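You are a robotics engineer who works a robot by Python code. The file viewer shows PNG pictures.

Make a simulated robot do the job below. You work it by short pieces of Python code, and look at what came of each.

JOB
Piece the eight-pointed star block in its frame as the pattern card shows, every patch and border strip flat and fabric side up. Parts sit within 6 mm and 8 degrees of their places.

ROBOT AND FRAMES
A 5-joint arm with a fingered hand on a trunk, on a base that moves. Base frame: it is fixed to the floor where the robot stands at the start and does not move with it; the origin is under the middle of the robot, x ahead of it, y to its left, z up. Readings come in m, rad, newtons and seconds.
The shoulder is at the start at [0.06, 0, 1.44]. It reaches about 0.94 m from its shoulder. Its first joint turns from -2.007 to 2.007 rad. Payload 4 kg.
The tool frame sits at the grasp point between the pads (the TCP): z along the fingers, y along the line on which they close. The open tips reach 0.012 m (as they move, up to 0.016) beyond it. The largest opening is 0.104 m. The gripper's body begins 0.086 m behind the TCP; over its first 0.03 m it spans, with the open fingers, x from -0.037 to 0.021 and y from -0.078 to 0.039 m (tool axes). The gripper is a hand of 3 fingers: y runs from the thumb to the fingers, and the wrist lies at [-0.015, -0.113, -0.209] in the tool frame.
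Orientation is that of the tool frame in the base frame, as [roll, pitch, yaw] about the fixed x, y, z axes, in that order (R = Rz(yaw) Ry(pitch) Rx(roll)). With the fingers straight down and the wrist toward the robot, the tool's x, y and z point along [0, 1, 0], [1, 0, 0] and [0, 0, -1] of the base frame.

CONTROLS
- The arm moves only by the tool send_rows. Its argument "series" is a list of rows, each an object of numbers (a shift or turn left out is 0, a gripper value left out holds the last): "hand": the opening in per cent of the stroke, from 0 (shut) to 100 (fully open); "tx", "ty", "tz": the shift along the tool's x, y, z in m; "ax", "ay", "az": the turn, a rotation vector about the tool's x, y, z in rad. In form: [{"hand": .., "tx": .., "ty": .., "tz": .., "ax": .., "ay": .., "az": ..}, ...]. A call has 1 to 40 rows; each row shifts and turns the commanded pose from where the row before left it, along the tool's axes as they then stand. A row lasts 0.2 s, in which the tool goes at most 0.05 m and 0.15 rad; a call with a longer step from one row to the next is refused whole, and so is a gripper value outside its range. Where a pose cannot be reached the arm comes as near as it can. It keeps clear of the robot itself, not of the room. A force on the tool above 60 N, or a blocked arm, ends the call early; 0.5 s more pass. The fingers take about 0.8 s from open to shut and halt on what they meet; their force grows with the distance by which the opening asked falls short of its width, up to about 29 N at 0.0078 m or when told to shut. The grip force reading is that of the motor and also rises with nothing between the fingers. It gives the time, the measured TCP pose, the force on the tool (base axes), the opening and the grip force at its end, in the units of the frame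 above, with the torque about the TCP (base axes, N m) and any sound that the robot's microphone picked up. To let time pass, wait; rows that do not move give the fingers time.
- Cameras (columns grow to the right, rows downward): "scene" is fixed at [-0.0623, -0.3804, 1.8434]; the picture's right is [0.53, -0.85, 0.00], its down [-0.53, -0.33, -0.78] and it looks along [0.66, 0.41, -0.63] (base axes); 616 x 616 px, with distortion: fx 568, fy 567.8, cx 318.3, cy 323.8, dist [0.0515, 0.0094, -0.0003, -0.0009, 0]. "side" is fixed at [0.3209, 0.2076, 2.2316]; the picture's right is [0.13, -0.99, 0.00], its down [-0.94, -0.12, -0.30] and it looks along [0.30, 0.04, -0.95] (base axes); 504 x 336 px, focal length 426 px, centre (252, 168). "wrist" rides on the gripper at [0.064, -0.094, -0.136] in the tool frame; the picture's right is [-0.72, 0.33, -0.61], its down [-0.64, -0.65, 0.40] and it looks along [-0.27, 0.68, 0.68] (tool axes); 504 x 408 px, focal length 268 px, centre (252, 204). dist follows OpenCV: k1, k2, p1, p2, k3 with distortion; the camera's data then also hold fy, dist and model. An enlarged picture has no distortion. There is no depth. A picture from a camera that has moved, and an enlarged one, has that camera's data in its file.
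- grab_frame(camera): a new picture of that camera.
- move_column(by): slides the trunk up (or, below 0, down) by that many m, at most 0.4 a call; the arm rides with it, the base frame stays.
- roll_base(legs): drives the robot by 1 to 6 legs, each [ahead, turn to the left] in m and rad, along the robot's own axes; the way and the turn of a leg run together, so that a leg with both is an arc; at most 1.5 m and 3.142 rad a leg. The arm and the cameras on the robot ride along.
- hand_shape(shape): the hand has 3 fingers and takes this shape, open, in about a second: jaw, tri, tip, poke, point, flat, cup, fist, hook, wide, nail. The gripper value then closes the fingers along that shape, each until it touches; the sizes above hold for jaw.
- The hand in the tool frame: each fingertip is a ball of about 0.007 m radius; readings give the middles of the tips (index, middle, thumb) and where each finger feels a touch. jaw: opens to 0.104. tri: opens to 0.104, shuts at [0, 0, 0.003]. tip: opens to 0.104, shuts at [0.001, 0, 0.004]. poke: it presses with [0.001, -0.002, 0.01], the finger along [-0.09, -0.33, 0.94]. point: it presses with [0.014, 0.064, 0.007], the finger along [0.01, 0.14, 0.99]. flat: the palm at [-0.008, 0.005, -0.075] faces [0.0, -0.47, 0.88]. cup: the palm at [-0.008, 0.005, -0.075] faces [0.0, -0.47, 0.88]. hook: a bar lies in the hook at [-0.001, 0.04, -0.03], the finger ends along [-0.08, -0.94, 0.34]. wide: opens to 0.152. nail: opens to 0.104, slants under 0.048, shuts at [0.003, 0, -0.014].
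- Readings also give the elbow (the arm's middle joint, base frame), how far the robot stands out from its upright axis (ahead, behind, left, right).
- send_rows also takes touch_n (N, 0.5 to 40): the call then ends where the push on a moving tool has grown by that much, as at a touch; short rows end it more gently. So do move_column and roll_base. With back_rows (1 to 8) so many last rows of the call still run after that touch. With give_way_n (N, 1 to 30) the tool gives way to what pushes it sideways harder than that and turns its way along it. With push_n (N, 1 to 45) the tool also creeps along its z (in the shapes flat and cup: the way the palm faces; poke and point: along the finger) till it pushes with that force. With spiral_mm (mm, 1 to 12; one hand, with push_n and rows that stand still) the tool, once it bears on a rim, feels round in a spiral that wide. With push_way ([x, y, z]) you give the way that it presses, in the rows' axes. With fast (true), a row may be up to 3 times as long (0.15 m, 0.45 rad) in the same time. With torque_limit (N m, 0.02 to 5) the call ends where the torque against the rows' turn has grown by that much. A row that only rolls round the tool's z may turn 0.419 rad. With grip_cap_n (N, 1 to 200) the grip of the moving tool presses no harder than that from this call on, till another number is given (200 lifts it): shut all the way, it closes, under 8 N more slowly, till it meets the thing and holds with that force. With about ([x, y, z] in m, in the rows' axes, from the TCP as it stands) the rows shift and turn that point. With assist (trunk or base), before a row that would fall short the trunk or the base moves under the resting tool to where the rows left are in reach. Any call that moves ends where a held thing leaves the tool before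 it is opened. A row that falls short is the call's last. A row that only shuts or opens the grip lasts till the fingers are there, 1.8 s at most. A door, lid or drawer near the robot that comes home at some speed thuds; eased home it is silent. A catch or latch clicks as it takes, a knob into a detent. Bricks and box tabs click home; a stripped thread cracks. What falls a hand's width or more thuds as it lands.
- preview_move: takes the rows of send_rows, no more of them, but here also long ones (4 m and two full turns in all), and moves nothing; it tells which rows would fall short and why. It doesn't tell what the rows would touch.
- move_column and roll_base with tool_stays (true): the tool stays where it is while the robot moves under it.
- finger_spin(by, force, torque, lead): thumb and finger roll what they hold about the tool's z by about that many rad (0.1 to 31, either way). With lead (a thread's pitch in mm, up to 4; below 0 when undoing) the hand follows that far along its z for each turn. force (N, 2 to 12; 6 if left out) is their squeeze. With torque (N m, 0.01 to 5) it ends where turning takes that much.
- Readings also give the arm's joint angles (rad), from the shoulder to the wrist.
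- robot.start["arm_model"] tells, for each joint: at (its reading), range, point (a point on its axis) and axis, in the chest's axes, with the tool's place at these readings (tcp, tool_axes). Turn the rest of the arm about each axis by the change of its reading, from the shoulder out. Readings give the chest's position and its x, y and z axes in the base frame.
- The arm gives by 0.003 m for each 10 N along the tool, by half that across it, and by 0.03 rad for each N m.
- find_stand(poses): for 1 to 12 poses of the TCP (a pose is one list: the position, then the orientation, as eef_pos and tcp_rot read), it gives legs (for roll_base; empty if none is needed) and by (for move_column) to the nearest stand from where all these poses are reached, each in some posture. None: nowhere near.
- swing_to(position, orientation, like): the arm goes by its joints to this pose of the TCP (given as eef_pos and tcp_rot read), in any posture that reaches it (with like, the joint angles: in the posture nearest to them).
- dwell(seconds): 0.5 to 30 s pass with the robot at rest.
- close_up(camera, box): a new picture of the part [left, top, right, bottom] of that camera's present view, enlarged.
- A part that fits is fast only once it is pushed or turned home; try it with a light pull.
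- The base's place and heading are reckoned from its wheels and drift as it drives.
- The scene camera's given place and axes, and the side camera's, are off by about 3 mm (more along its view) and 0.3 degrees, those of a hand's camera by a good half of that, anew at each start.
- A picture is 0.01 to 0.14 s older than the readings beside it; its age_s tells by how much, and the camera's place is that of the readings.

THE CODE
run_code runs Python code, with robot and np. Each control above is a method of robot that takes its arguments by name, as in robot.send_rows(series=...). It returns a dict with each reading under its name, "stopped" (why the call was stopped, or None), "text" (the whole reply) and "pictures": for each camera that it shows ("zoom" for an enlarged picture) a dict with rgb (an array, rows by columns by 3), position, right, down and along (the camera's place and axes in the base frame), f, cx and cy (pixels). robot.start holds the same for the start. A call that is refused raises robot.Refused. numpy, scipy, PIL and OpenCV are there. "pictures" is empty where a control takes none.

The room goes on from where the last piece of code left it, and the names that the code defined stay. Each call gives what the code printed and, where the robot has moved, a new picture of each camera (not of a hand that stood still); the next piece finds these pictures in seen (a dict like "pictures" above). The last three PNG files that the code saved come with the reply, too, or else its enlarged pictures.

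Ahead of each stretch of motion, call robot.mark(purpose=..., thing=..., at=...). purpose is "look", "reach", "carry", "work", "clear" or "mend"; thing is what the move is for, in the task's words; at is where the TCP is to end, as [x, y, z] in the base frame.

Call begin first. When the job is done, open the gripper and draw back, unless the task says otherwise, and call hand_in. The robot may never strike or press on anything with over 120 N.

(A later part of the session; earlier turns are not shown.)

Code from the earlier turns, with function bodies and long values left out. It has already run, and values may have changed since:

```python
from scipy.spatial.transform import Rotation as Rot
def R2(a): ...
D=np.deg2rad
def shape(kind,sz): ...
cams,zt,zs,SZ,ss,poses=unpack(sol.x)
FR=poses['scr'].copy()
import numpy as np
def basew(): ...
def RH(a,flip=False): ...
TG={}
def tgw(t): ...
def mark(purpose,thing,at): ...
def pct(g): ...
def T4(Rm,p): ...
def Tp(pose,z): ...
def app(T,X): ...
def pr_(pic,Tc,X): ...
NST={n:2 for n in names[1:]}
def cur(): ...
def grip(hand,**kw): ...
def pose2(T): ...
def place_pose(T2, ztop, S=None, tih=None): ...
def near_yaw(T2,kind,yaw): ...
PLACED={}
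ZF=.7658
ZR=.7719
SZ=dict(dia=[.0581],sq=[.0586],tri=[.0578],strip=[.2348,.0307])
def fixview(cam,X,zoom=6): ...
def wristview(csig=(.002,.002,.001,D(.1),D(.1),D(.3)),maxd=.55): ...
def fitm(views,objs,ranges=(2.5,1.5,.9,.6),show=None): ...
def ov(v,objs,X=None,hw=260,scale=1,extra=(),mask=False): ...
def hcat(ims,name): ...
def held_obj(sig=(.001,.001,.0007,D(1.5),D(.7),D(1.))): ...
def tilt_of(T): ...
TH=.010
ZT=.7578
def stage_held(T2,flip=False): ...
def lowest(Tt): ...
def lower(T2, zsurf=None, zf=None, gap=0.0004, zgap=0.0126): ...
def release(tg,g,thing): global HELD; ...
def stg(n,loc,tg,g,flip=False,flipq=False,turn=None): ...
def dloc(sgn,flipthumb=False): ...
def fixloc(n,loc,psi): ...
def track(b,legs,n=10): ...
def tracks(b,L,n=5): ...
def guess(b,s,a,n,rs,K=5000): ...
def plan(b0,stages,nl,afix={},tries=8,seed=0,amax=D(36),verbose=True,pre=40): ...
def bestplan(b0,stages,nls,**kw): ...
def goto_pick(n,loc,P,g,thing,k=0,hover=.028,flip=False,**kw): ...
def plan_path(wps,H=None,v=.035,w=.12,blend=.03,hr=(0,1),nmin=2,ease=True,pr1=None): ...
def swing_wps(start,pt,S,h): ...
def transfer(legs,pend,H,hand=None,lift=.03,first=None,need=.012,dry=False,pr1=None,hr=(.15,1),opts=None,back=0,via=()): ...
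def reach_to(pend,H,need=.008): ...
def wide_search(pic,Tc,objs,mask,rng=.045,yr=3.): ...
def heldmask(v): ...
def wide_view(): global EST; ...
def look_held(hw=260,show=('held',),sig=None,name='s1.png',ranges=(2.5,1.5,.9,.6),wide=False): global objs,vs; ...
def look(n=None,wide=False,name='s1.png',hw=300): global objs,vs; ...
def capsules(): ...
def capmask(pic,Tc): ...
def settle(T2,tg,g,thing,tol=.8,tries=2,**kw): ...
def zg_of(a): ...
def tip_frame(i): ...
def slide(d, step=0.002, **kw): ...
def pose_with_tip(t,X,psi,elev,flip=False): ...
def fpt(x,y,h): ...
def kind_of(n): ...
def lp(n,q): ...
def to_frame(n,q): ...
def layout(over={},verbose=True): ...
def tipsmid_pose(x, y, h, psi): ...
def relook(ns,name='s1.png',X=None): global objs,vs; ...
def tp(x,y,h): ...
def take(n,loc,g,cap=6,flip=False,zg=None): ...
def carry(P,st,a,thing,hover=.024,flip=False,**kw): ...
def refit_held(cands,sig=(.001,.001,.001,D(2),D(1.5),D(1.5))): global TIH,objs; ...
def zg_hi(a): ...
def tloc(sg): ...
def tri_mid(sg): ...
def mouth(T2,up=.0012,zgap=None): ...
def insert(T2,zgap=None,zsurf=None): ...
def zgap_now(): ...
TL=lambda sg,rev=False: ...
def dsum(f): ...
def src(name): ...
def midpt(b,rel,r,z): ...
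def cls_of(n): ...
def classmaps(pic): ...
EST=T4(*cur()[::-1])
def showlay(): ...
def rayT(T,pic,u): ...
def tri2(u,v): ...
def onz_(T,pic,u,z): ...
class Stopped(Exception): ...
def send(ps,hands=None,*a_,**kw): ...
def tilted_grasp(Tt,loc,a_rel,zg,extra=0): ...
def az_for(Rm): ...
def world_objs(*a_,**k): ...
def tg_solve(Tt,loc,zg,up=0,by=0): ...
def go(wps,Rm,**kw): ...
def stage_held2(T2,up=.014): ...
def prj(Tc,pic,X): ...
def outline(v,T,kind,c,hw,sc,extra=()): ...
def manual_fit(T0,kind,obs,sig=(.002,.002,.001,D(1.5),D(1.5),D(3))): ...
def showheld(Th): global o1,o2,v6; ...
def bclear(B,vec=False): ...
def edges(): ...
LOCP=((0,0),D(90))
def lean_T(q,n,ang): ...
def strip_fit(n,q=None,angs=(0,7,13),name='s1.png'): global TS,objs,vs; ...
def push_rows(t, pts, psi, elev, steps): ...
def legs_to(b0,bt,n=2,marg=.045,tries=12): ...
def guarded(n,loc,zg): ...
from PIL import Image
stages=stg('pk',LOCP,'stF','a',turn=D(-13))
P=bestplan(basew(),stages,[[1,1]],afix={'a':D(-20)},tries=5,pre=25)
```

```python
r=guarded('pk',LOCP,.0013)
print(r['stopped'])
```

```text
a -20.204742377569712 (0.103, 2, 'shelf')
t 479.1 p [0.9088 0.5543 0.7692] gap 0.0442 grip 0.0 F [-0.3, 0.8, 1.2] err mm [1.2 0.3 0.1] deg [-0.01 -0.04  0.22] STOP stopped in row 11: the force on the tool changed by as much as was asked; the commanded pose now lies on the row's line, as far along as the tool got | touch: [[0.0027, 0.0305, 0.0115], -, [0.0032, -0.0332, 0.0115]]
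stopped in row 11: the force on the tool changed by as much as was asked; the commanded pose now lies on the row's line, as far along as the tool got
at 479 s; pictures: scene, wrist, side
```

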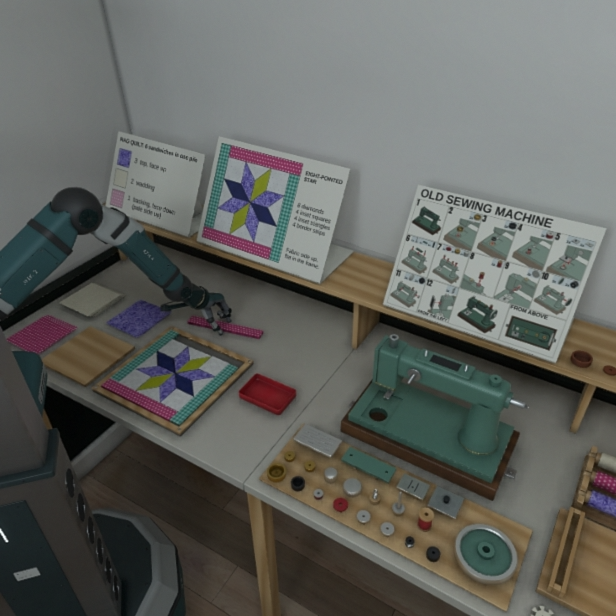

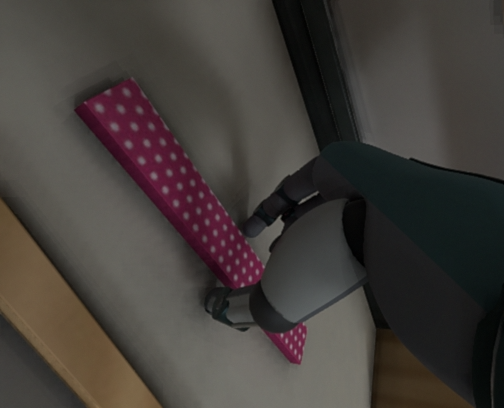

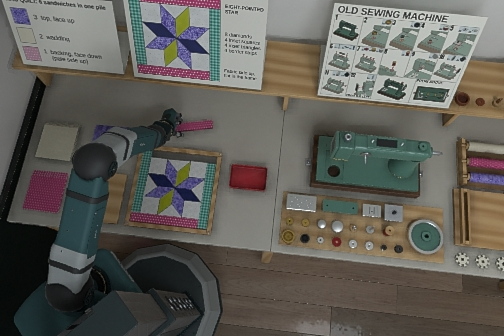

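```python
p0,R0=cur()
dsum(grip)
send([(p0+np.array([0,0,.0006]),R0)])
r=grip(0,grip_cap_n=6)
print(r.get('touch'))
HELD='strip'; TIH=np.linalg.inv(EST)@Tp(poses['pk'],ZT+TH); NST['pk']=0
look_held(sig=(.002,.002,.0005,D(.7),D(.7),D(2)),hw=500)
```

```text
38: upd robot .send_rows () 'series' dict float hand call1 ('hand',) call1 build_list1 build_map1 kw dict_merge1 call1 call1 =>r report r cur call0 call2 print 'tips' r 'fingertips' binary_subscr 0 binary_subscr r 'fingertips' binary_subscr 2 binary_subscr call3 r return_value
t 479.6 p [0.9072 0.5552 0.7709] gap 0.0448 grip 0.0 F [0.2, 0.0, -0.8] err mm [-1.6  0.9  1.1] deg [ 0.  0. -0.]
t 480.9 p [0.9072 0.5552 0.7709] gap 0.0310 grip 5.9 F [0.1, -1.0, -0.2] err mm [-1.6  0.9  1.1] deg [-0. -0.  0.] | touch: [[0.0, 0.0154, 0.0027], -, [0.0003, -0.0163, 0.0033]]
tips [0.0002, 0.0204, 0.0026] [-0.0006, -0.0221, 0.0019]
[[0.0, 0.0154, 0.0027], None, [0.0003, -0.0163, 0.0033]]
cam d [-1.47  0.36  0.29 -0.03  0.03 -0.16] sd [0.16 0.32 0.36 0.08 0.09 0.07] n 33 mad 0.44
   held d [ 0.37  0.46 -0.76  0.26  0.6   0.22] sd [0.17 0.07 0.2  0.11 0.24 0.09] n [25, 32, 19]
held [906.   553.39 -76.02] bottom over floor -8.5 tilt [ 0.68 -0.08]
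W [-10.2  -8.2] -0.34 dz -2.8 mean -2.5
at 481 s; pictures: scene, wrist, side, s1.png
```

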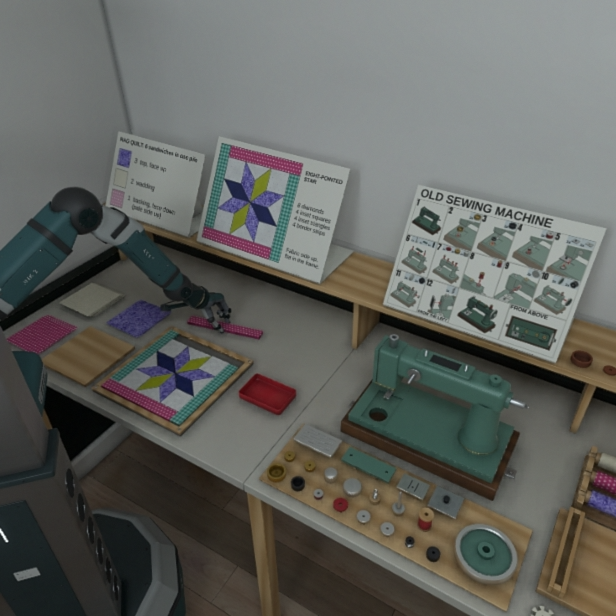

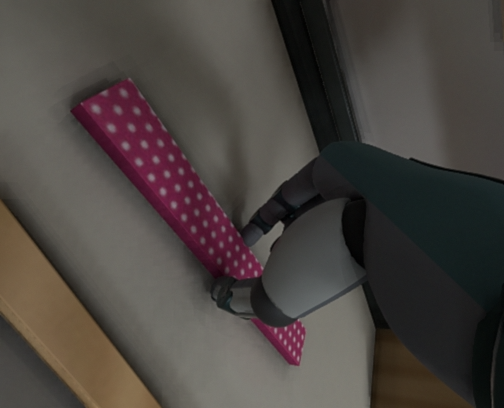

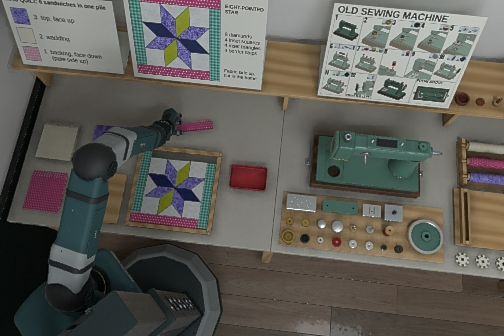

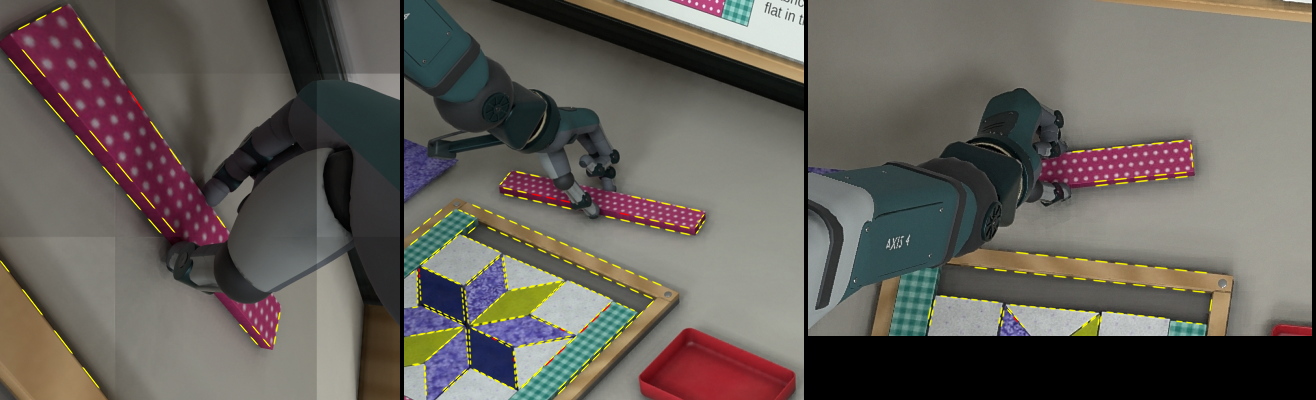

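```python
dsum(tgw); dsum(stage_held); dsum(stage_held2); dsum(carry); dsum(lower)
print(TG['stF'])
for n in ('stL','stR','sqFR','triF','sqFL','k7','k0','k1','k6'):
    k,q=PLACED[n]; Pp=shape(k,SZ[k]); X=(q[:2]+Pp@R2(q[2]).T-FR[:2])@R2(FR[2])*1000
    print(n,X.round(1).tolist())
```

```text
74: isinstance t str call2 pop_jump_if_false TG t binary_subscr jump_forward t =>t 
75: np .r_ fw t None 2 binary_slice 0 call2 0 None 2 build_slice2 build_tuple2 binary_subscr t 2 binary_subscr FR 2 binary_subscr + build_tuple2 binary_subscr return_value

9: cur call0 unpack_sequence2 =>p, Rm EST TIH @ =>Th pose2 Th call1 =>q psi_of Rm call1 =>psi np .arctan2|self Rm (2, 0) binary_subscr Rm (2, 2) binary_subscr unary_negative call2 =>a, T2 2 binary_subscr q 2 binary_subscr - =>d 
10: np .r_ T2 None 2 binary_slice R2 d call1 p None 2 binary_slice q None 2 binary_slice - @ + ZF TH + 0.005 + build_tuple2 binary_subscr psi, d + 'h' flip build_tuple4 a build_tuple2 return_value

3: Tp T2 ZF TH + up + call2 inv TIH call1 @ =>Tt, Tt None 3 build_slice2 None 3 build_slice2 build_tuple2 binary_subscr =>Rm az_for Rm call1 =>x 
4: brentq Rm x build_tuple2 <code object <lambda> at 0x7fde94ad1230, file "code153", line 4> make_function set_function_attribute8 -1 1 call3 =>a 
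5: Tt None 3 build_slice2 3 build_tuple2 binary_subscr psi_of Rm call1 'h' False build_tuple4 a x build_tuple3 return_value

8: mark 'carry' thing, st 0 binary_subscr call3 transfer P 'legs' binary_subscr 0 binary_subscr st 0 binary_subscr 0 0 hover build_list3 + RH a, flip call2 build_tuple3 build_map0 dict dict 0.04 ('lift',) call1 build_tuple1 build_map0 kw dict_merge1 call1 dict_merge1 call1 
9: look_held True 0.002 0.002 0.001 D 2 call1 D 1 call1 D 2 call1 build_tuple6 HELD 'strip' bool(==) pop_jump_if_false 500 jump_forward 260 ('wide', 'sig', 'hw') call3 =>Th print 'target' T2 1000 1000 180 np .pi / build_list3 * 'tilt needed' place_pose T2 ZF TH + call2 2 binary_subscr 'in hand' TIH None 3 build_slice2 3 build_tuple2 binary_subscr 'base' basew call0 bclear basew call0 True call2 .ravel|self call0 None 4 binary_slice call9 Th return_value

6: zsurf pop_jump_if_not_none ZF jump_forward zsurf =>zsurf, zf pop_jump_if_not_none ZF jump_forward zf =>zf 
7: place_pose T2, zf TH + call2 unpack_sequence3 =>pq, Rq =>tl max zsurf, zgap + pq 2 binary_subscr - zf, gap + lowest T4 Rq, pq call2 TIH @ call1 - call2 =>dz, pq 0 0 dz build_list3 + =>pq print 'tilt' np .round|self tl 2 call2 'tile ends %.1f mm up' dz 1000 * % call3 
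8: cur call0 unpack_sequence2 =>p0, R0 Rot .from_matrix|self Rq, R0 .T @ call1 .as_rotvec|self call0 =>rv, p0 2 binary_subscr pq 2 binary_subscr - =>h np .linalg .norm|self pq None 2 binary_slice p0 None 2 binary_slice - call1 =>lat 
9: h 0.008 bool(>) pop_jump_if_false 
10: max int np .ceil|self lat 0.008 / call1 call1 int np .ceil|self np .linalg .norm|self rv call1 0.05 / call1 call1 1 call3 =>n0 list np .linspace|self 0 0.3 n0 1 + call3 1 None binary_slice call1 build_list0 (0.6, 0.85, 0.96, 1) list_extend1 + =>fz list np .linspace|self 0 0.9 n0 1 + call3 1 None binary_slice call1 1 build_list1 4 * + =>fl jump_forward 
11: 0.5 1 build_list2 =>fz 0.6 1 build_list2 =>fl 
12: send zip fz fl call2 get_iter z l swap3 build_list0 swap2 get_iter for_iter unpack_sequence2 =>z =>l np .r_ p0 None 2 binary_slice l pq None 2 binary_slice p0 None 2 binary_slice - * + p0 2 binary_subscr z h * - build_tuple2 binary_subscr Rot .from_rotvec|self l rv * call1 .as_matrix|self call0 R0 @ build_tuple2 list_append2 jump_backward end_for swap3 =>l =>z call1 return_value 
None: swap2 
12: swap3 =>l =>z reraise0
[ 0.1184 -0.016   1.5708]
stL [[-101.8, 103.5], [133.0, 103.4], [133.0, 134.1], [-101.8, 134.2]]
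stR [[-131.8, -133.8], [103.0, -134.0], [103.0, -103.3], [-131.8, -103.1]]
sqFR [[104.2, -43.4], [45.6, -43.5], [45.6, -102.1], [104.2, -102.0]]
triF [[61.1, -1.4], [102.7, -41.5], [101.3, 40.2]]
sqFL [[102.3, 101.1], [43.7, 101.3], [43.5, 42.7], [102.1, 42.5]]
k7 [[101.6, -41.9], [60.0, -1.3], [1.9, -2.1], [43.5, -42.6]]
k0 [[100.1, 40.5], [42.0, 39.7], [1.4, -1.9], [59.5, -1.1]]
k1 [[1.9, 3.3], [42.7, 44.6], [42.3, 102.7], [1.5, 61.4]]
k6 [[0.5, -3.9], [2.3, -62.0], [44.7, -101.8], [42.9, -43.7]]
at 481 s; pictures: none, as the robot has not moved
```

```python
T2=near_yaw(tgw((.1221,-.0156,D(90))),'strip',D(-89))
print(T2, np.degrees(T2[2]))
st,a=stage_held(T2); print(st,np.degrees(a))
P=bestplan(basew(),[st],[[1],[2]],afix={'h':a},tries=5,pre=25)
print(transfer(P['legs'][0],st[0]+[0,0,.024],RH(a,False),lift=.04,dry=True))
```

```text
[ 0.7952  0.5192 -1.5521] -88.92711134336865
(array([0.7963, 0.5198, 0.7808]), np.float64(0.018681598204467187), 'h', False) -20.244166596359847
[1] cost 0.19 a {'h': -20} [(0.06, 1)] -> (0.30 0.68 h48) al-23 r0.37
[2] cost 0.32 a {'h': -20} [(0.03, 1), (0.03, 1)] -> (0.30 0.68 h48) al-23 r0.37
transfer (0, 0.02) (0.027, 16, 'tray') (0.028, 16, 'tray') rows 7 legs [(0.063, 0.8)]
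None
at 481 s; pictures: none, as the robot has not moved
```

```python
Th=carry(P,st,a,'pink border strip',hover=.022)
```

```text
transfer (0, 0.02) (0.025, 16, 'tray') (0.026, 16, 'tray') rows 7 legs [(0.063, 0.8)]
t 483.0 p [0.7533 0.4674 0.8233] gap 0.0305 grip 5.7 F [-0.5, -0.1, 0.8] err mm [1.2 1.  0.5] deg [0.02 0.09 0.16] | touch: [[0.0001, 0.0154, 0.0023], -, [-0.0003, -0.0162, 0.0034]]
t 484.2 p [0.797  0.5206 0.8224] gap 0.0292 grip 5.6 F [0.6, -0.2, -0.4] | touch: [[-0.0003, 0.0145, 0.004], -, [-0.0008, -0.0162, 0.0031]]
base [0.3021 0.6746] 48.4
wide [-0.6 -2.2] -0.2 score 126 of 754 pts
cam d [-0.85  0.88 -0.09 -0.16  0.02  0.22] sd [0.37 0.25 0.28 0.06 0.1  0.08] n 102 mad 0.18
W [ -8.4 -11.5] -0.19 dz -1.4 mean -2.4
cam d [-0.05  0.19  0.24 -0.01  0.04 -0.01] sd [0.25 0.12 0.16 0.04 0.08 0.04] n 131 mad 0.20
   held d [-0.29 -0.71  0.18 -0.56  0.15  1.13] sd [0.16 0.07 0.19 0.09 0.4  0.09] n [17, 26, 13]
held [794.3  518.2  -87.21] bottom over floor 44.3 tilt [0.91 0.44]
W [ -8.6 -11.3] -0.2 dz -1.2 mean -2.4
target [795.1696 519.2032 -88.9271] tilt needed [ 0.714  -0.3009] in hand [-0.0003 -0.0015  0.0029] base [0.302  0.6723 0.8476] [0.194  0.1405 0.1253 0.0766]
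at 484 s; pictures: scene, wrist, side, s1.png
```

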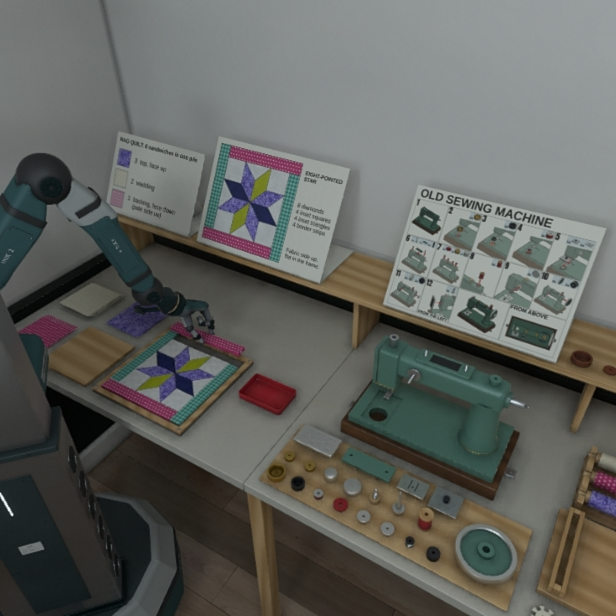

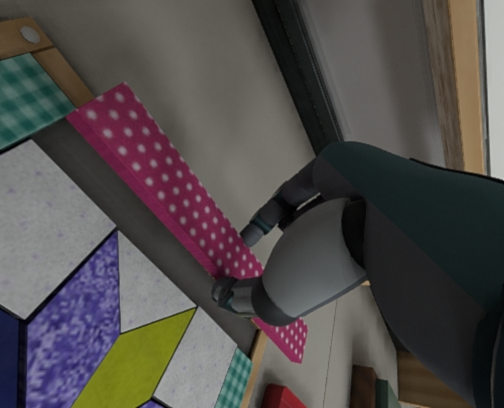

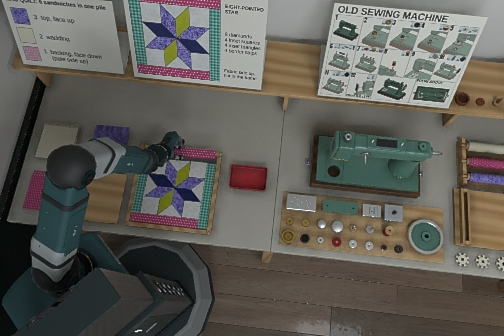

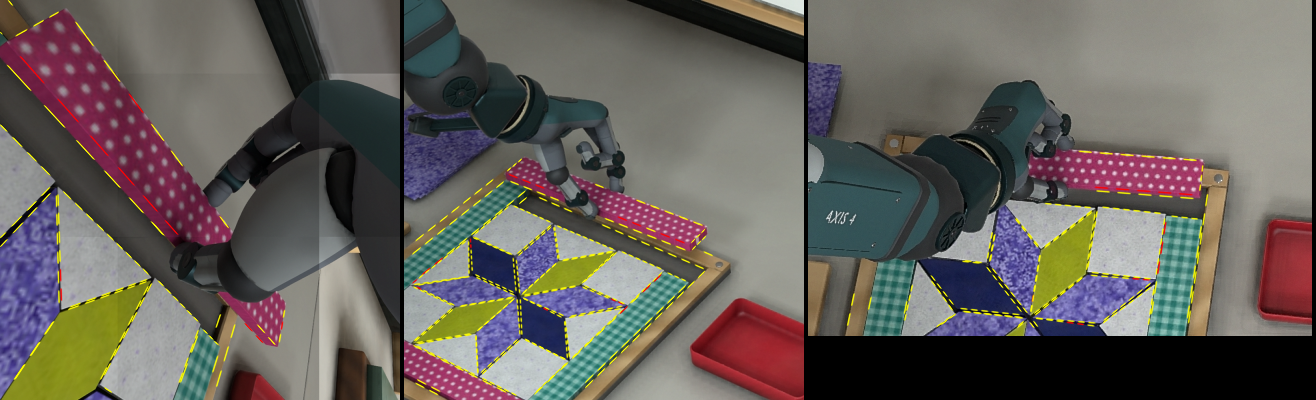

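```python
dsum(look_held)
r=robot.close_up(camera='scene',box=[160,300,260,400])
a1=r['pictures']['zoom']['rgb']
r=robot.close_up(camera='wrist',box=[40,60,340,380])
a2=r['pictures']['zoom']['rgb']
r=robot.close_up(camera='side',box=[140,120,240,187])
a3=r['pictures']['zoom']['rgb']
hcat([Image.fromarray(a1),Image.fromarray(a2),Image.fromarray(a3)],'s1.png')
print(robot.grab_frame(camera='wrist')['text'])
```

```text
54: wide pop_jump_if_false wide_view call0 jump_forward wristview call0 =>v 
55: wide pop_jump_if_false relocate v 'Tc' binary_subscr v 'pic' binary_subscr call2 ZH .pop|self call0 
56: world_objs call0 sig pop_jump_if_not_none held_obj call0 jump_forward held_obj sig call1 build_list1 + =>objs EST TIH @ None 3 build_slice2 3 build_tuple2 binary_subscr =>c HELD 'strip' bool(!=) pop_jump_if_false 6 jump_forward 4.2 =>zz 
57: v fixview 'scene' c, zz call3 fixview 'side' c, zz call3 build_list3 =>vs 
58: fitm vs objs show, ranges ('show', 'ranges') call4 objs -1 binary_subscr 'T' binary_subscr =>Th 
59: print 'held' np .round|self pose2 Th call1 1000 1000 180 np .pi / build_list3 * 2 call2 'bottom over floor %.1f' Th (2, 3) binary_subscr TH - ZF - 1000 * % 'tilt' tilt_of Th call1 call5 
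60: name pop_jump_if_false hcat ov vs 0 binary_subscr objs c, hw 400 2 hw * / ('scale',) call5 ov vs 1 binary_subscr objs 0.65 ('scale',) call3 ov vs 2 binary_subscr objs call2 build_list3 name call2 
61: adopt call0 Th return_value
Traceback (most recent call last):
  File "code238", line 9, in <module>
    hcat([Image.fromarray(a1),Image.fromarray(a2),Image.fromarray(a3)],'s1.png')
    ~~~~^^^^^^^^^^^^^^^^^^^^^^^^^^^^^^^^^^^^^^^^^^^^^^^^^^^^^^^^^^^^^^^^^^^^^^^^
AttributeError: 'Image' object has no attribute 'shape'. Did you mean: 'save'?
at 484 s; pictures: 2410_zoom.png, 2411_zoom.png, 2412_zoom.png
```

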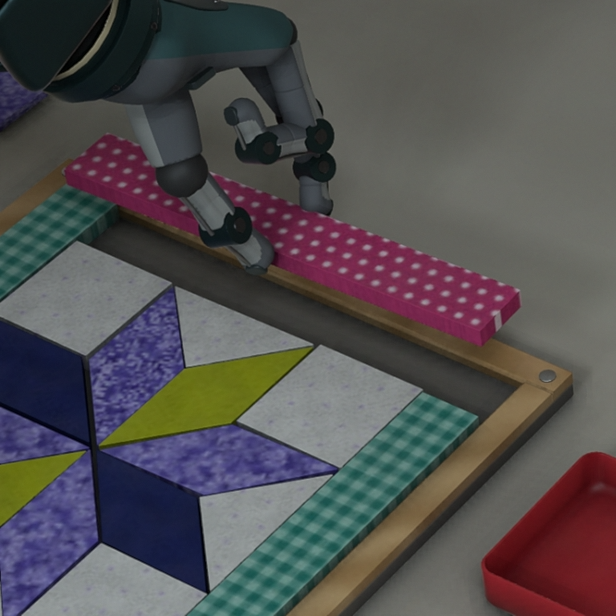

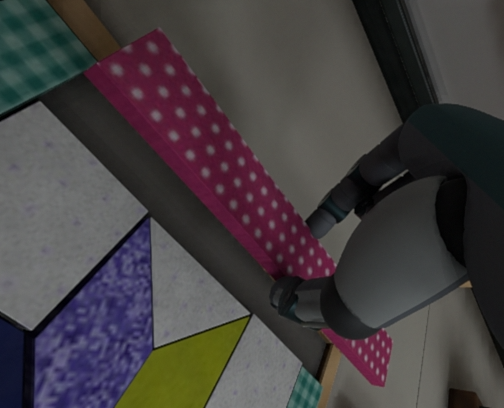

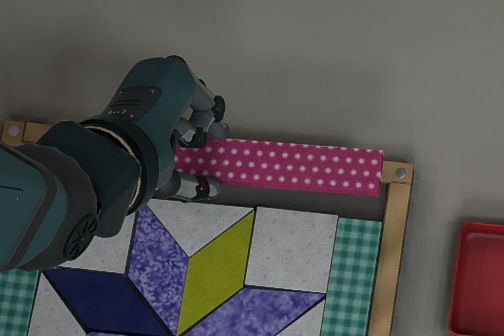

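```python
Th=look_held(sig=(.002,.002,.002,D(5),D(1.5),D(2)),hw=500)
Th=look_held(sig=(.002,.002,.002,D(5),D(1.5),D(2)),hw=500)
Pp=shape('strip',SZ['strip'])
def corners(T):
    X=app(T,np.r_[np.c_[Pp,np.zeros(4)],np.c_[Pp,np.full(4,-TH)]])
    return np.c_[(X[:,:2]-FR[:2])@R2(FR[2]),X[:,2]-ZF]*1000
print(corners(Th).round(1))
print([tip_frame(i) for i in range(3)])
print(place_pose(T2,ZR+TH))
```

```text
cam d [ 0.16  0.03 -0.04 -0.02  0.06  0.01] sd [0.24 0.12 0.16 0.04 0.07 0.04] n 129 mad 0.22
   held d [ 1.71  0.04 -0.37 -0.05  4.67  0.1 ] sd [0.17 0.07 0.2  0.1  0.26 0.11] n [16, 21, 19]
held [796.08 518.29 -87.06] bottom over floor 43.9 tilt [5.62 0.66]
W [ -8.4 -11.4] -0.19 dz -1.3 mean -2.2
cam d [ 0.12  0.03 -0.01 -0.01  0.03 -0.01] sd [0.24 0.13 0.16 0.04 0.07 0.04] n 126 mad 0.20
   held d [-0.03 -0.01  0.06 -0.01  0.23 -0.02] sd [0.17 0.07 0.2  0.1  0.25 0.11] n [15, 21, 19]
held [796.09 518.28 -87.09] bottom over floor 43.9 tilt [5.88 0.68]
W [ -8.4 -11.3] -0.19 dz -1.4 mean -2.0
[[ 142.  -133.4   53.1]
 [ 134.5  101.3   51.5]
 [ 104.   100.3   54.7]
 [ 111.5 -134.4   56.3]
 [ 141.  -133.5   43.1]
 [ 133.5  101.2   41.6]
 [ 102.9  100.2   44.7]
 [ 110.5 -134.5   46.3]]
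[array([ 0.1432, -0.0158,  0.0542]), array([ 0.1205, -0.0023,  0.1142]), array([ 0.1004, -0.0189,  0.0517])]
(array([0.7947, 0.5205, 0.7848]), array([[ 0.0335,  0.9959,  0.0837],
       [ 0.9337, -0.0013, -0.358 ],
       [-0.3564,  0.0902, -0.93  ]]), array([-1.1235,  0.497 ]))
at 484 s; pictures: s1.png
```

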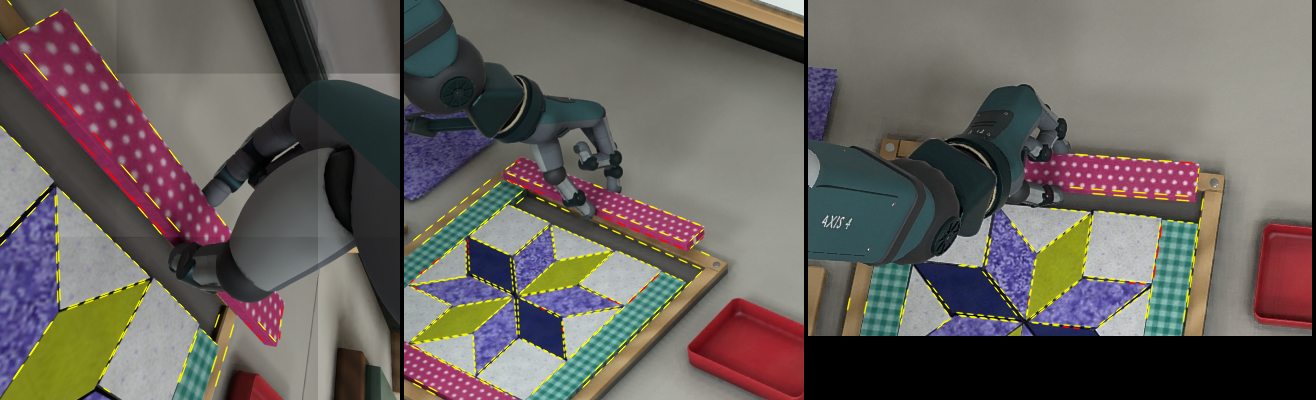

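```python
dsum(ov); dsum(fixview); dsum(fitm)
Th=EST@TIH
Xc=app(Th,np.r_[np.c_[Pp,np.zeros(4)],np.c_[Pp,np.full(4,-TH)]])
objs=world_objs()+[held_obj()]
eR=Xc[[0,3,4,7]].mean(0); eL=Xc[[1,2,5,6]].mean(0)
v1=fixview('scene',eR,12); v2=fixview('scene',eL,12); v3=fixview('side',eR,12)
print(v1.keys())
```

```text
69: None =>box 
70: X pop_jump_if_none v 'name' binary_subscr 'wrist' bool(==) pop_jump_if_false boxat v 'pic' binary_subscr v 'Tc' binary_subscr X, hw hw call5 =>box 
71: overlay v 'pic' binary_subscr v 'Tc' binary_subscr objs, v .get|self 'm' call1 box, scale extra, mask pop_jump_if_false v 'mask' binary_subscr call8 return_value None call8 return_value

29: cam 'scene' bool(==) pop_jump_if_false sc0 jump_forward sd0 =>base CAMT cam binary_subscr =>Tc pr_ base, Tc np .asarray|self X float call2 call3 =>u, cam 'scene' bool(==) pop_jump_if_false (616, 616) jump_forward (504, 336) unpack_sequence2 =>w, h 
30: cam 'scene' bool(==) pop_jump_if_false 
31: np .array|self base 'cx' binary_subscr base 'cy' binary_subscr build_list2 call1 =>c, u c - 568 / =>n, n n @ =>r2, c n 568 * 1 0.0515 r2 * + 0.0094 r2 * r2 * + * + =>u 
32: w, zoom / 2 / h, zoom / 2 / =>hh, hw np .clip|self u 0 binary_subscr hw, w hw - call3 =>x np .clip|self u 1 binary_subscr hh, h hh - call3 =>y 
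33: robot .close_up|self cam int round x, hw - call1 call1 int round y, hh - call1 call1 int round x, hw - call1 call1 int round 2 hw * call1 call1 + int round y, hh - call1 call1 int round 2 hh * call1 call1 + build_list4 ('camera', 'box') call2 'pictures' binary_subscr 'zoom' binary_subscr =>p 
34: dict p, Tc .copy|self call0 capmask p, Tc call2 None 3 cam ('pic', 'Tc', 'mask', 'csig', 'maxd', 'name') call6 return_value

39: objs get_iter o swap2 build_list0 swap2 get_iter for_iter =>o, o 'T' binary_subscr .copy|self call0 list_append2 jump_backward end_for swap2 =>o =>T0 views get_iter v swap2 build_list0 swap2 get_iter for_iter =>v, v 'Tc' binary_subscr .copy|self call0 list_append2 jump_backward end_for swap2 =>v =>C0 build_list0 =>grp 
40: objs get_iter for_iter =>o 
41: o 'free' binary_subscr pop_jump_if_not_none jump_backward o 'name' binary_subscr grp contains_op1 pop_jump_if_true jump_backward grp .append|self o 'name' binary_subscr call1 jump_backward 
40: end_for 
42: grp get_iter g i o swap4 build_map0 swap2 get_iter for_iter =>g, g enumerate objs call1 get_iter i o swap3 build_list0 swap2 get_iter for_iter unpack_sequence2 =>i, o o 'name' binary_subscr g bool(==) pop_jump_if_true jump_backward i list_append2 jump_backward end_for swap3 =>o =>i 0 binary_subscr map_add2 jump_backward end_for swap4 =>o =>i =>g =>first enumerate views call1 get_iter i v swap3 build_list0 swap2 get_iter for_iter unpack_sequence2 =>i, v v 'csig' binary_subscr pop_jump_if_not_none jump_backward i list_append2 jump_backward end_for swap3 =>v =>i =>fv 
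43: np .concatenate|self fv get_iter i swap2 build_list0 swap2 get_iter for_iter =>i views i binary_subscr 'csig' binary_subscr list_append2 jump_backward end_for swap2 =>i grp get_iter g swap2 build_list0 swap2 get_iter for_iter =>g objs first g binary_subscr binary_subscr 'free' binary_subscr list_append2 jump_backward end_for swap2 =>g + call1 .astype|self float call1 =>sig np .where|self sig 2e-05 > call1 0 binary_subscr =>act np .zeros|self len act call1 call1 =>x 6 len fv call1 * =>o0 
44: C0 T0 act first fv grp o0 objs sig views build_tuple10 <code object setx at 0x55885caea540, file "<string>", line 44> make_function set_function_attribute8 =>setx 
53: ranges get_iter for_iter =>rg 
54: setx x call1 
55: views get_iter for_iter =>v measure v 'pic' binary_subscr v 'Tc' binary_subscr objs v 'mask' binary_subscr rg, v 'maxd' binary_subscr call6 v 'm' => jump_backward end_for 
56: objs setx views build_tuple3 <code object ff at 0x7fde94ba4fd0, file "<string>", line 56> make_function set_function_attribute8 =>ff 
58: gn ff, x 3 call3 unpack_sequence2 =>x, Cv jump_backward 
53: end_for 
59: setx x call1 =>y np .zeros|self len sig call1 call1 =>sd np .sqrt|self np .diag|self Cv call1 call1 sig act binary_subscr * sd act => np .array|self 1000 build_list1 3 * 57.3 build_list1 3 * + call1 =>u 
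60: views get_iter for_iter =>v 
61: v 'm' binary_subscr pop_jump_if_not_none jump_backward resid v 'pic' binary_subscr v 'Tc' binary_subscr objs v 'm' binary_subscr call4 v 'm' binary_subscr 'e' => jump_backward 
60: end_for 
62: enumerate fv call1 get_iter for_iter unpack_sequence2 =>k, i 
63: views i binary_subscr 'm' binary_subscr =>m print 'cam d' np .round|self y 6 k * 6 k * 6 + binary_slice u * 2 call2 'sd' np .round|self sd 6 k * 6 k * 6 + binary_slice u * 2 call2 'n' m 'good' binary_subscr .sum|self call0 'mad %.2f' np .median|self np .abs|self m 'e' binary_subscr m 'good' binary_subscr binary_subscr call1 call1 % call7 jump_backward 
62: end_for 
64: enumerate grp call1 get_iter extended_arg1 for_iter unpack_sequence2 =>k, g 
65: views get_iter v j swap3 build_list0 swap2 get_iter for_iter =>v, v 'm' binary_subscr pop_jump_if_not_none 0 jump_forward int np .array|self v 'm' binary_subscr 'oi' binary_subscr get_iter j swap2 build_list0 swap2 get_iter for_iter =>j objs j binary_subscr 'name' binary_subscr g == list_append2 jump_backward end_for swap2 =>j call1 v 'm' binary_subscr 'good' binary_subscr & np .abs|self v 'm' binary_subscr 'e' binary_subscr call1 1.2 < & .sum|self call0 call1 list_append2 jump_backward end_for =>cnt =>v =>j 
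66: y o0 6 k * + o0 6 + 6 k * + binary_slice u * =>d sum cnt call1 objs first g binary_subscr binary_subscr 'cnt' => sd o0 6 k * + o0 6 + 6 k * + binary_slice objs first g binary_subscr binary_subscr 'sd' => 
67: sum cnt call1 pop_jump_if_true jump_backward show pop_jump_if_none g, show contains_op0 pop_jump_if_true np .abs|self d call1 .max|self call0 0.7 bool(>) pop_jump_if_true extended_arg1 jump_backward print '  ' g 'd' np .round|self d 2 call2 'sd' np .round|self sd o0 6 k * + o0 6 + 6 k * + binary_slice u * 2 call2 'n' cnt call8 extended_arg1 jump_backward 
64: end_for return_const0 
None: swap2 
39: swap2 =>o reraise0 
None: swap2 
39: swap2 =>v reraise0 
None: swap2 
42: swap3 =>o =>i reraise0 
None: swap2 
42: swap4 =>o =>i =>g reraise0 
None: swap2 
42: swap3 =>v =>i reraise0 
None: swap2 
43: swap2 =>i reraise0 
None: swap2 
43: swap2 =>g reraise0 
None: swap2 
65: swap2 =>j reraise0 
None: swap2 
65: swap3 =>j =>v reraise0
dict_keys(['pic', 'Tc', 'mask', 'csig', 'maxd', 'name'])
at 484 s; pictures: 2437_zoom.png, 2438_zoom.png, 2439_zoom.png
```

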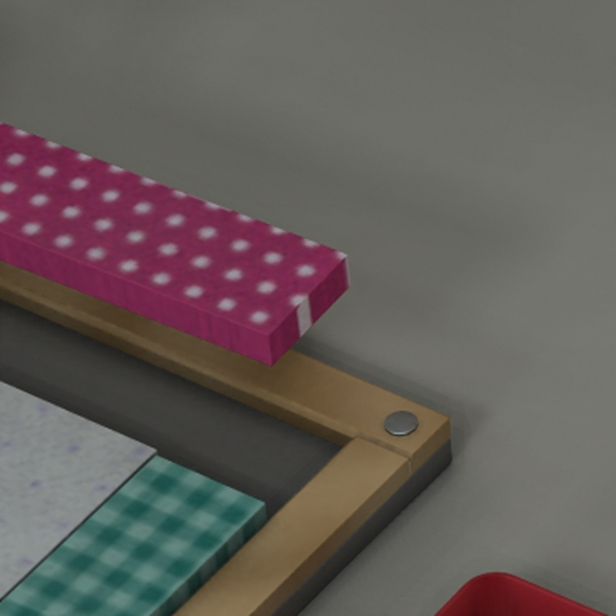

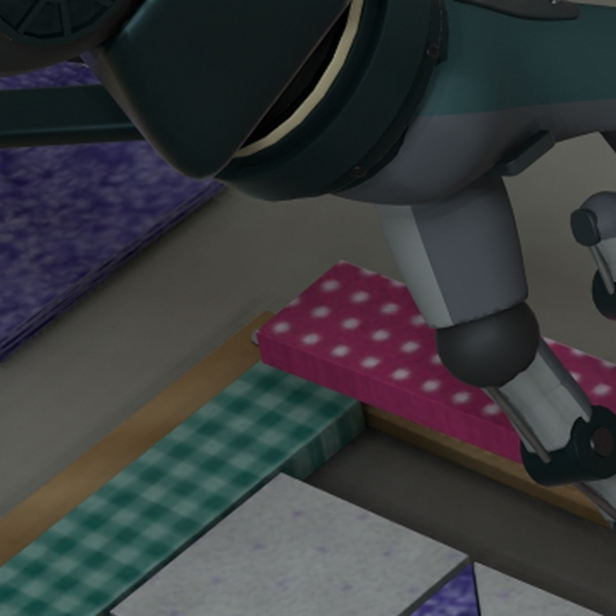

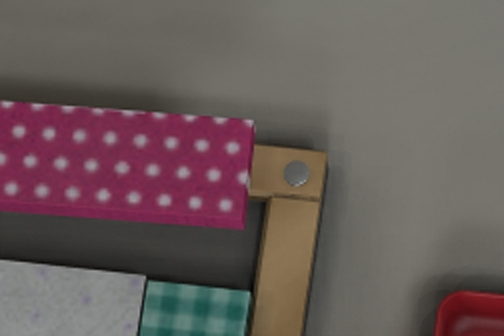

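```python
for v in (v1,v2,v3):
    print(np.array([pr_(v['pic'],v['Tc'],X) for X in Xc]).round(1).tolist())
vw=wristview()
print(vw['pic']['rgb'].shape)
uw=np.array([pr_(vw['pic'],vw['Tc'],X) for X in Xc]); print(uw.round(1).tolist())
im=vw['pic']['rgb']
import cv2
def crop(im,u,hw=90,s=4,pts=None):
    x0=int(u[0]-hw);y0=int(u[1]-hw)
    c=np.array(Image.fromarray(im).crop((x0,y0,x0+2*hw,y0+2*hw)).resize((2*hw*s,2*hw*s),Image.BICUBIC))
    c=np.clip(c.astype(float)*1.6,0,255).astype(np.uint8)
    if pts is not None:
        for q in pts: cv2.circle(c,(int((q[0]-x0+.5)*s),int((q[1]-y0+.5)*s)),3,(255,255,0),-1)
    print('crop origin',x0,y0,'scale',s)
    return c
hcat([crop(im,uw[[1,2,5,6]].mean(0),130,3,uw),crop(im,uw[[0,3,4,7]].mean(0),75,5,uw)],'s1.png')
```

```text
[[353.0, 259.5], [-458.5, -49.3], [-545.4, 11.1], [273.0, 328.0], [354.2, 295.3], [-454.6, -14.5], [-541.1, 46.2], [274.6, 364.1]]
[[1157.7, 573.3], [345.0, 264.0], [257.9, 324.5], [1077.6, 642.0], [1159.0, 609.2], [348.9, 299.0], [262.2, 359.7], [1079.2, 678.1]]
[[254.7, 119.4], [-535.7, 60.4], [-554.3, 154.1], [242.5, 214.1], [257.4, 134.1], [-528.3, 75.3], [-546.7, 168.7], [245.3, 228.4]]
(1224, 1512, 3)
[[919.5, 979.4], [373.7, 245.5], [239.5, 318.9], [910.1, 1087.7], [889.1, 979.7], [336.1, 272.3], [200.1, 347.9], [876.9, 1085.8]]
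crop origin 157 166 scale 3
crop origin 823 958 scale 5
at 484 s; pictures: s1.png
```

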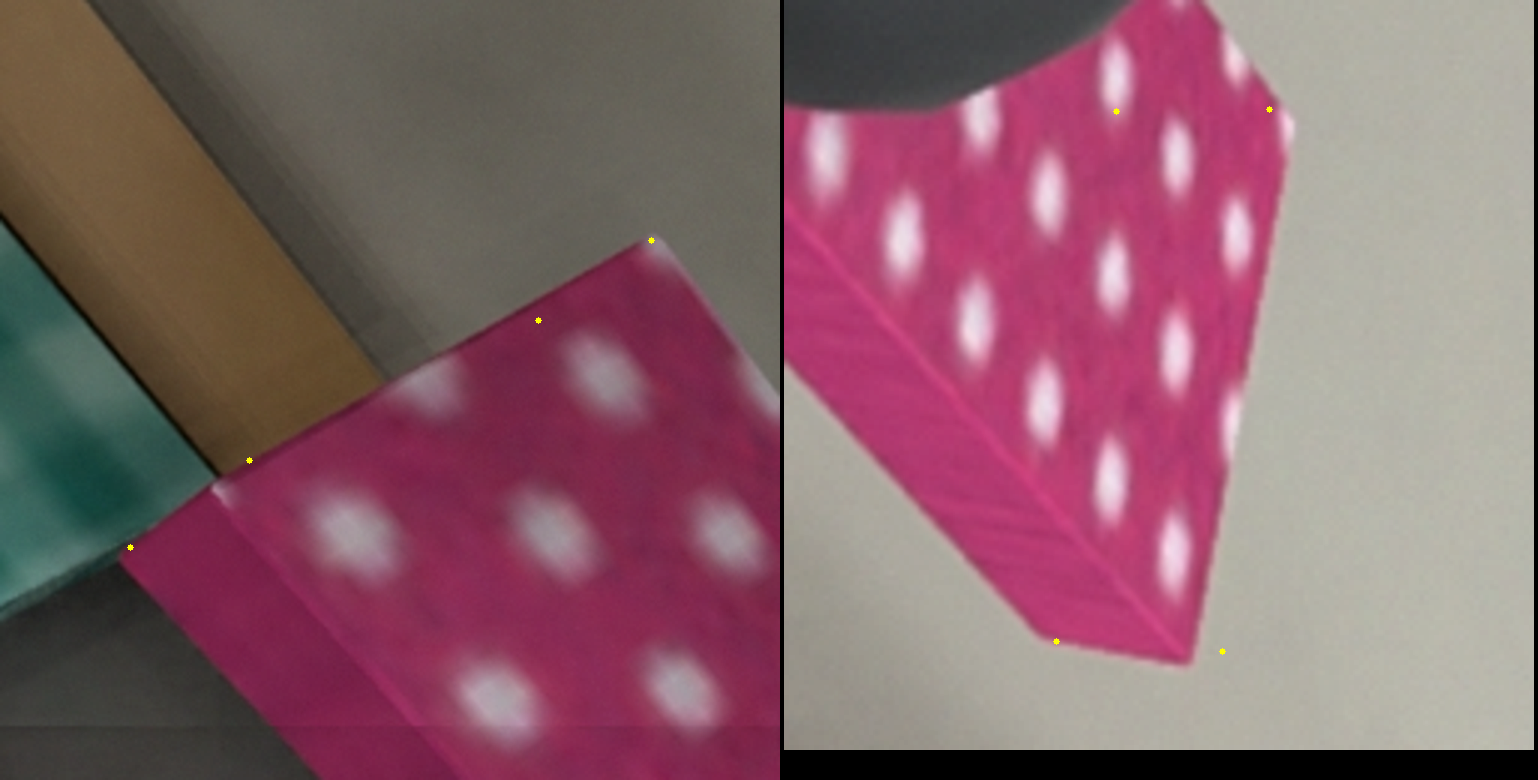

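```python
from scipy.optimize import least_squares
Pc=np.r_[np.c_[Pp,np.zeros(4)],np.c_[Pp,np.full(4,-TH)]]
obs=[(vw,1,(375.2,243.5),1.),(vw,2,(227.2,326.8),1.),(vw,6,(196.5,350.8),1.),(vw,0,(924.9,981.9),1.),(vw,3,(904.1,1090.7),1.),(vw,7,(873.7,1085.1),1.),
(v1,3,(272,333),2.5),(v1,7,(273,366),2.5),(v1,0,(346,254),2.5),(v1,4,(349,286),2.5),
(v2,1,(342,261),2.5),(v2,2,(257,332),2.5),(v2,6,(260,361),2.5),
(v3,0,(253,120),2),(v3,7,(244,229),2)]
def Tof(x): return Th@T4(Rot.from_rotvec(x[3:6]).as_matrix(),x[:3])
def res(x):
    X=app(Tof(x),Pc)
    return np.concatenate([(pr_(v['pic'],v['Tc'],X[i])-np.array(u))/s for v,i,u,s in obs])
so=least_squares(res,np.zeros(6),x_scale=[.001]*3+[.01]*3)
print(so.x[:3]*1000,np.degrees(so.x[3:]))
print((so.fun.reshape(-1,2)*np.array([o[3] for o in obs])[:,None]).round(1))
Tn=Tof(so.x); print(corners(Tn).round(1), tilt_of(Tn))
```

```text
[-0.0882 -0.8965  0.1024] [ 5.9803 -0.1267 -0.0247]
[[ 0.4 -0.7]
 [ 0.6 -1.1]
 [-1.6  0.5]
 [ 0.3  0.6]
 [ 1.4  0. ]
 [-0.6 -0.2]
 [-1.5  1.4]
 [ 1.9  1.9]
 [ 3.7  0.6]
 [ 4.7  2. ]
 [-0.4 -0.4]
 [-0.8  0.1]
 [ 3.5  4. ]
 [ 0.5 -0.3]
 [ 1.4  0.5]]
[[ 141.2 -133.3   55.1]
 [ 133.7  101.3   53. ]
 [ 103.   100.4   53. ]
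 [ 110.5 -134.3   55.1]
 [ 141.2 -133.4   45.1]
 [ 133.7  101.3   43. ]
 [ 103.1  100.3   43. ]
 [ 110.5 -134.4   45.1]] [-0.09  0.51]
at 484 s; pictures: none, as the robot has not moved
```

```python
TIH=np.linalg.inv(EST)@Tn
mark('carry','pink border strip',np.r_[place_pose(T2,ZR+TH)[0][:2],ZF+TH+.0123])
lower(T2,zsurf=ZF+TH,zf=ZR,gap=.001,zgap=.0123)
Th=look_held(sig=(.0007,.0007,.0005,D(.5),D(.7),D(.7)),hw=500)
print(corners(Th).round(1)); print([tip_frame(i) for i in range(3)])
```

```text
tilt [ 1.05 -0.44] tile ends 3.5 mm up
t 485.4 p [0.7976 0.5198 0.7888] gap 0.0286 grip 6.6 F [-0.1, -0.4, -1.0] err mm [ 1.7 -0.5  0.7] deg [-0.11 -0.02  0.37] | touch: [[0.0001, 0.0152, 0.0044], -, [-0.0003, -0.0154, 0.0043]]
cam d [-0.86 -0.58 -0.08 -0.15 -0.05  0.18] sd [0.2  0.12 0.13 0.03 0.08 0.04] n 114 mad 0.22
   held d [-0.51  0.04 -0.31  0.17 -0.8  -0.2 ] sd [0.13 0.06 0.15 0.08 0.25 0.07] n [27, 28, 14]
held [794.49 518.58 -88.88] bottom over floor 9.6 tilt [-1.3  -1.06]
W [-10.   -9.9] -0.26 dz -2.2 mean -1.9
[[ 136.8 -133.6   17.9]
 [ 136.7  101.2   22.1]
 [ 106.   101.2   21.4]
 [ 106.2 -133.6   17.2]
 [ 137.1 -133.4    7.9]
 [ 136.9  101.4   12.1]
 [ 106.2  101.3   11.4]
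 [ 106.4 -133.4    7.2]]
[array([ 0.143 , -0.0161,  0.0202]), array([ 0.1202, -0.0035,  0.0803]), array([ 0.1002, -0.018 ,  0.0174])]
at 485 s; pictures: scene, wrist, side, s1.png
```

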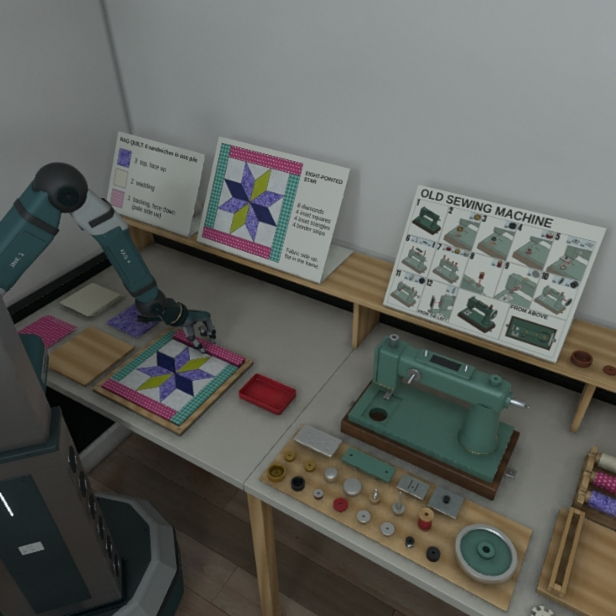

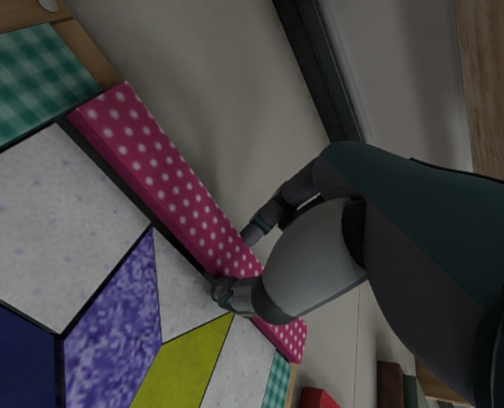

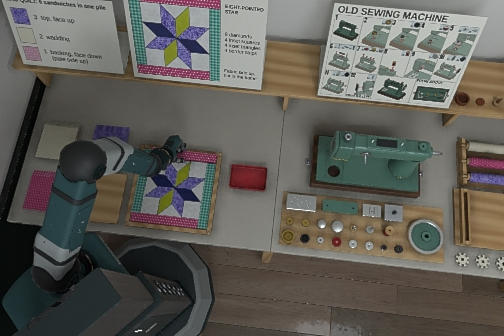

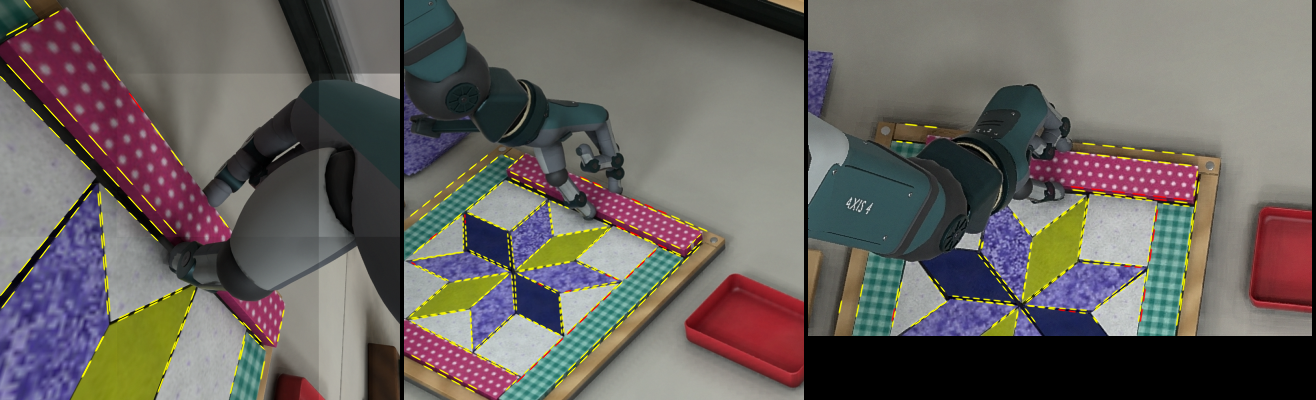

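```python
q0=pose2(EST@TIH)
mark('clear','pink border strip',cur()[0])
grip(pct(.040)); HELD=None
F_=strip_fit('stF',q0)
print([tip_frame(i) for i in range(3)])
```

```text
t 486.6 p [0.7967 0.5204 0.7891] gap 0.0404 grip 0.0 F [-0.2, 0.0, -0.5] err mm [1.  0.7 0.6] deg [0.05 0.04 0.07]
tips [-0.0007, 0.0262, 0.0041] [-0.0002, -0.0282, 0.0028]
cam d [ 0.02  0.17  0.08 -0.05  0.02 -0.02] sd [0.2  0.11 0.13 0.03 0.07 0.04] n 115 mad 0.27
   stF d [ -1.17   0.04   2.84   0.44 -12.91   0.21] sd [0.11 0.09 0.14 0.08 0.32 0.06] n [23, 25, 14]
cam d [-0.    0.17  0.08 -0.05  0.01 -0.02] sd [0.2  0.11 0.13 0.03 0.07 0.04] n 115 mad 0.25
   stF d [ 0.03  0.06  1.08  0.31 -5.95  0.23] sd [0.11 0.09 0.14 0.08 0.32 0.06] n [23, 24, 14]
cam d [-0.02  0.16  0.08 -0.04  0.   -0.02] sd [0.2  0.11 0.13 0.03 0.07 0.04] n 115 mad 0.25
   stF d [ 1.04  0.07 -0.3   0.2   0.01  0.24] sd [0.11 0.09 0.14 0.07 0.32 0.07] n [23, 24, 14]
W [-10.2  -9.6] -0.29 dz -2.3 mean -1.8
stF bottom corners (frame mm) [[138.0, -133.4, 6.2], [136.9, 101.4, 6.9], [106.9, 101.2, 0.0], [108.1, -133.6, -0.7]]
[array([ 0.1487, -0.0176,  0.0192]), array([ 0.1178, -0.0066,  0.071 ]), array([ 0.0943, -0.0167,  0.0173])]
at 487 s; pictures: scene, wrist, side, s1.png
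```

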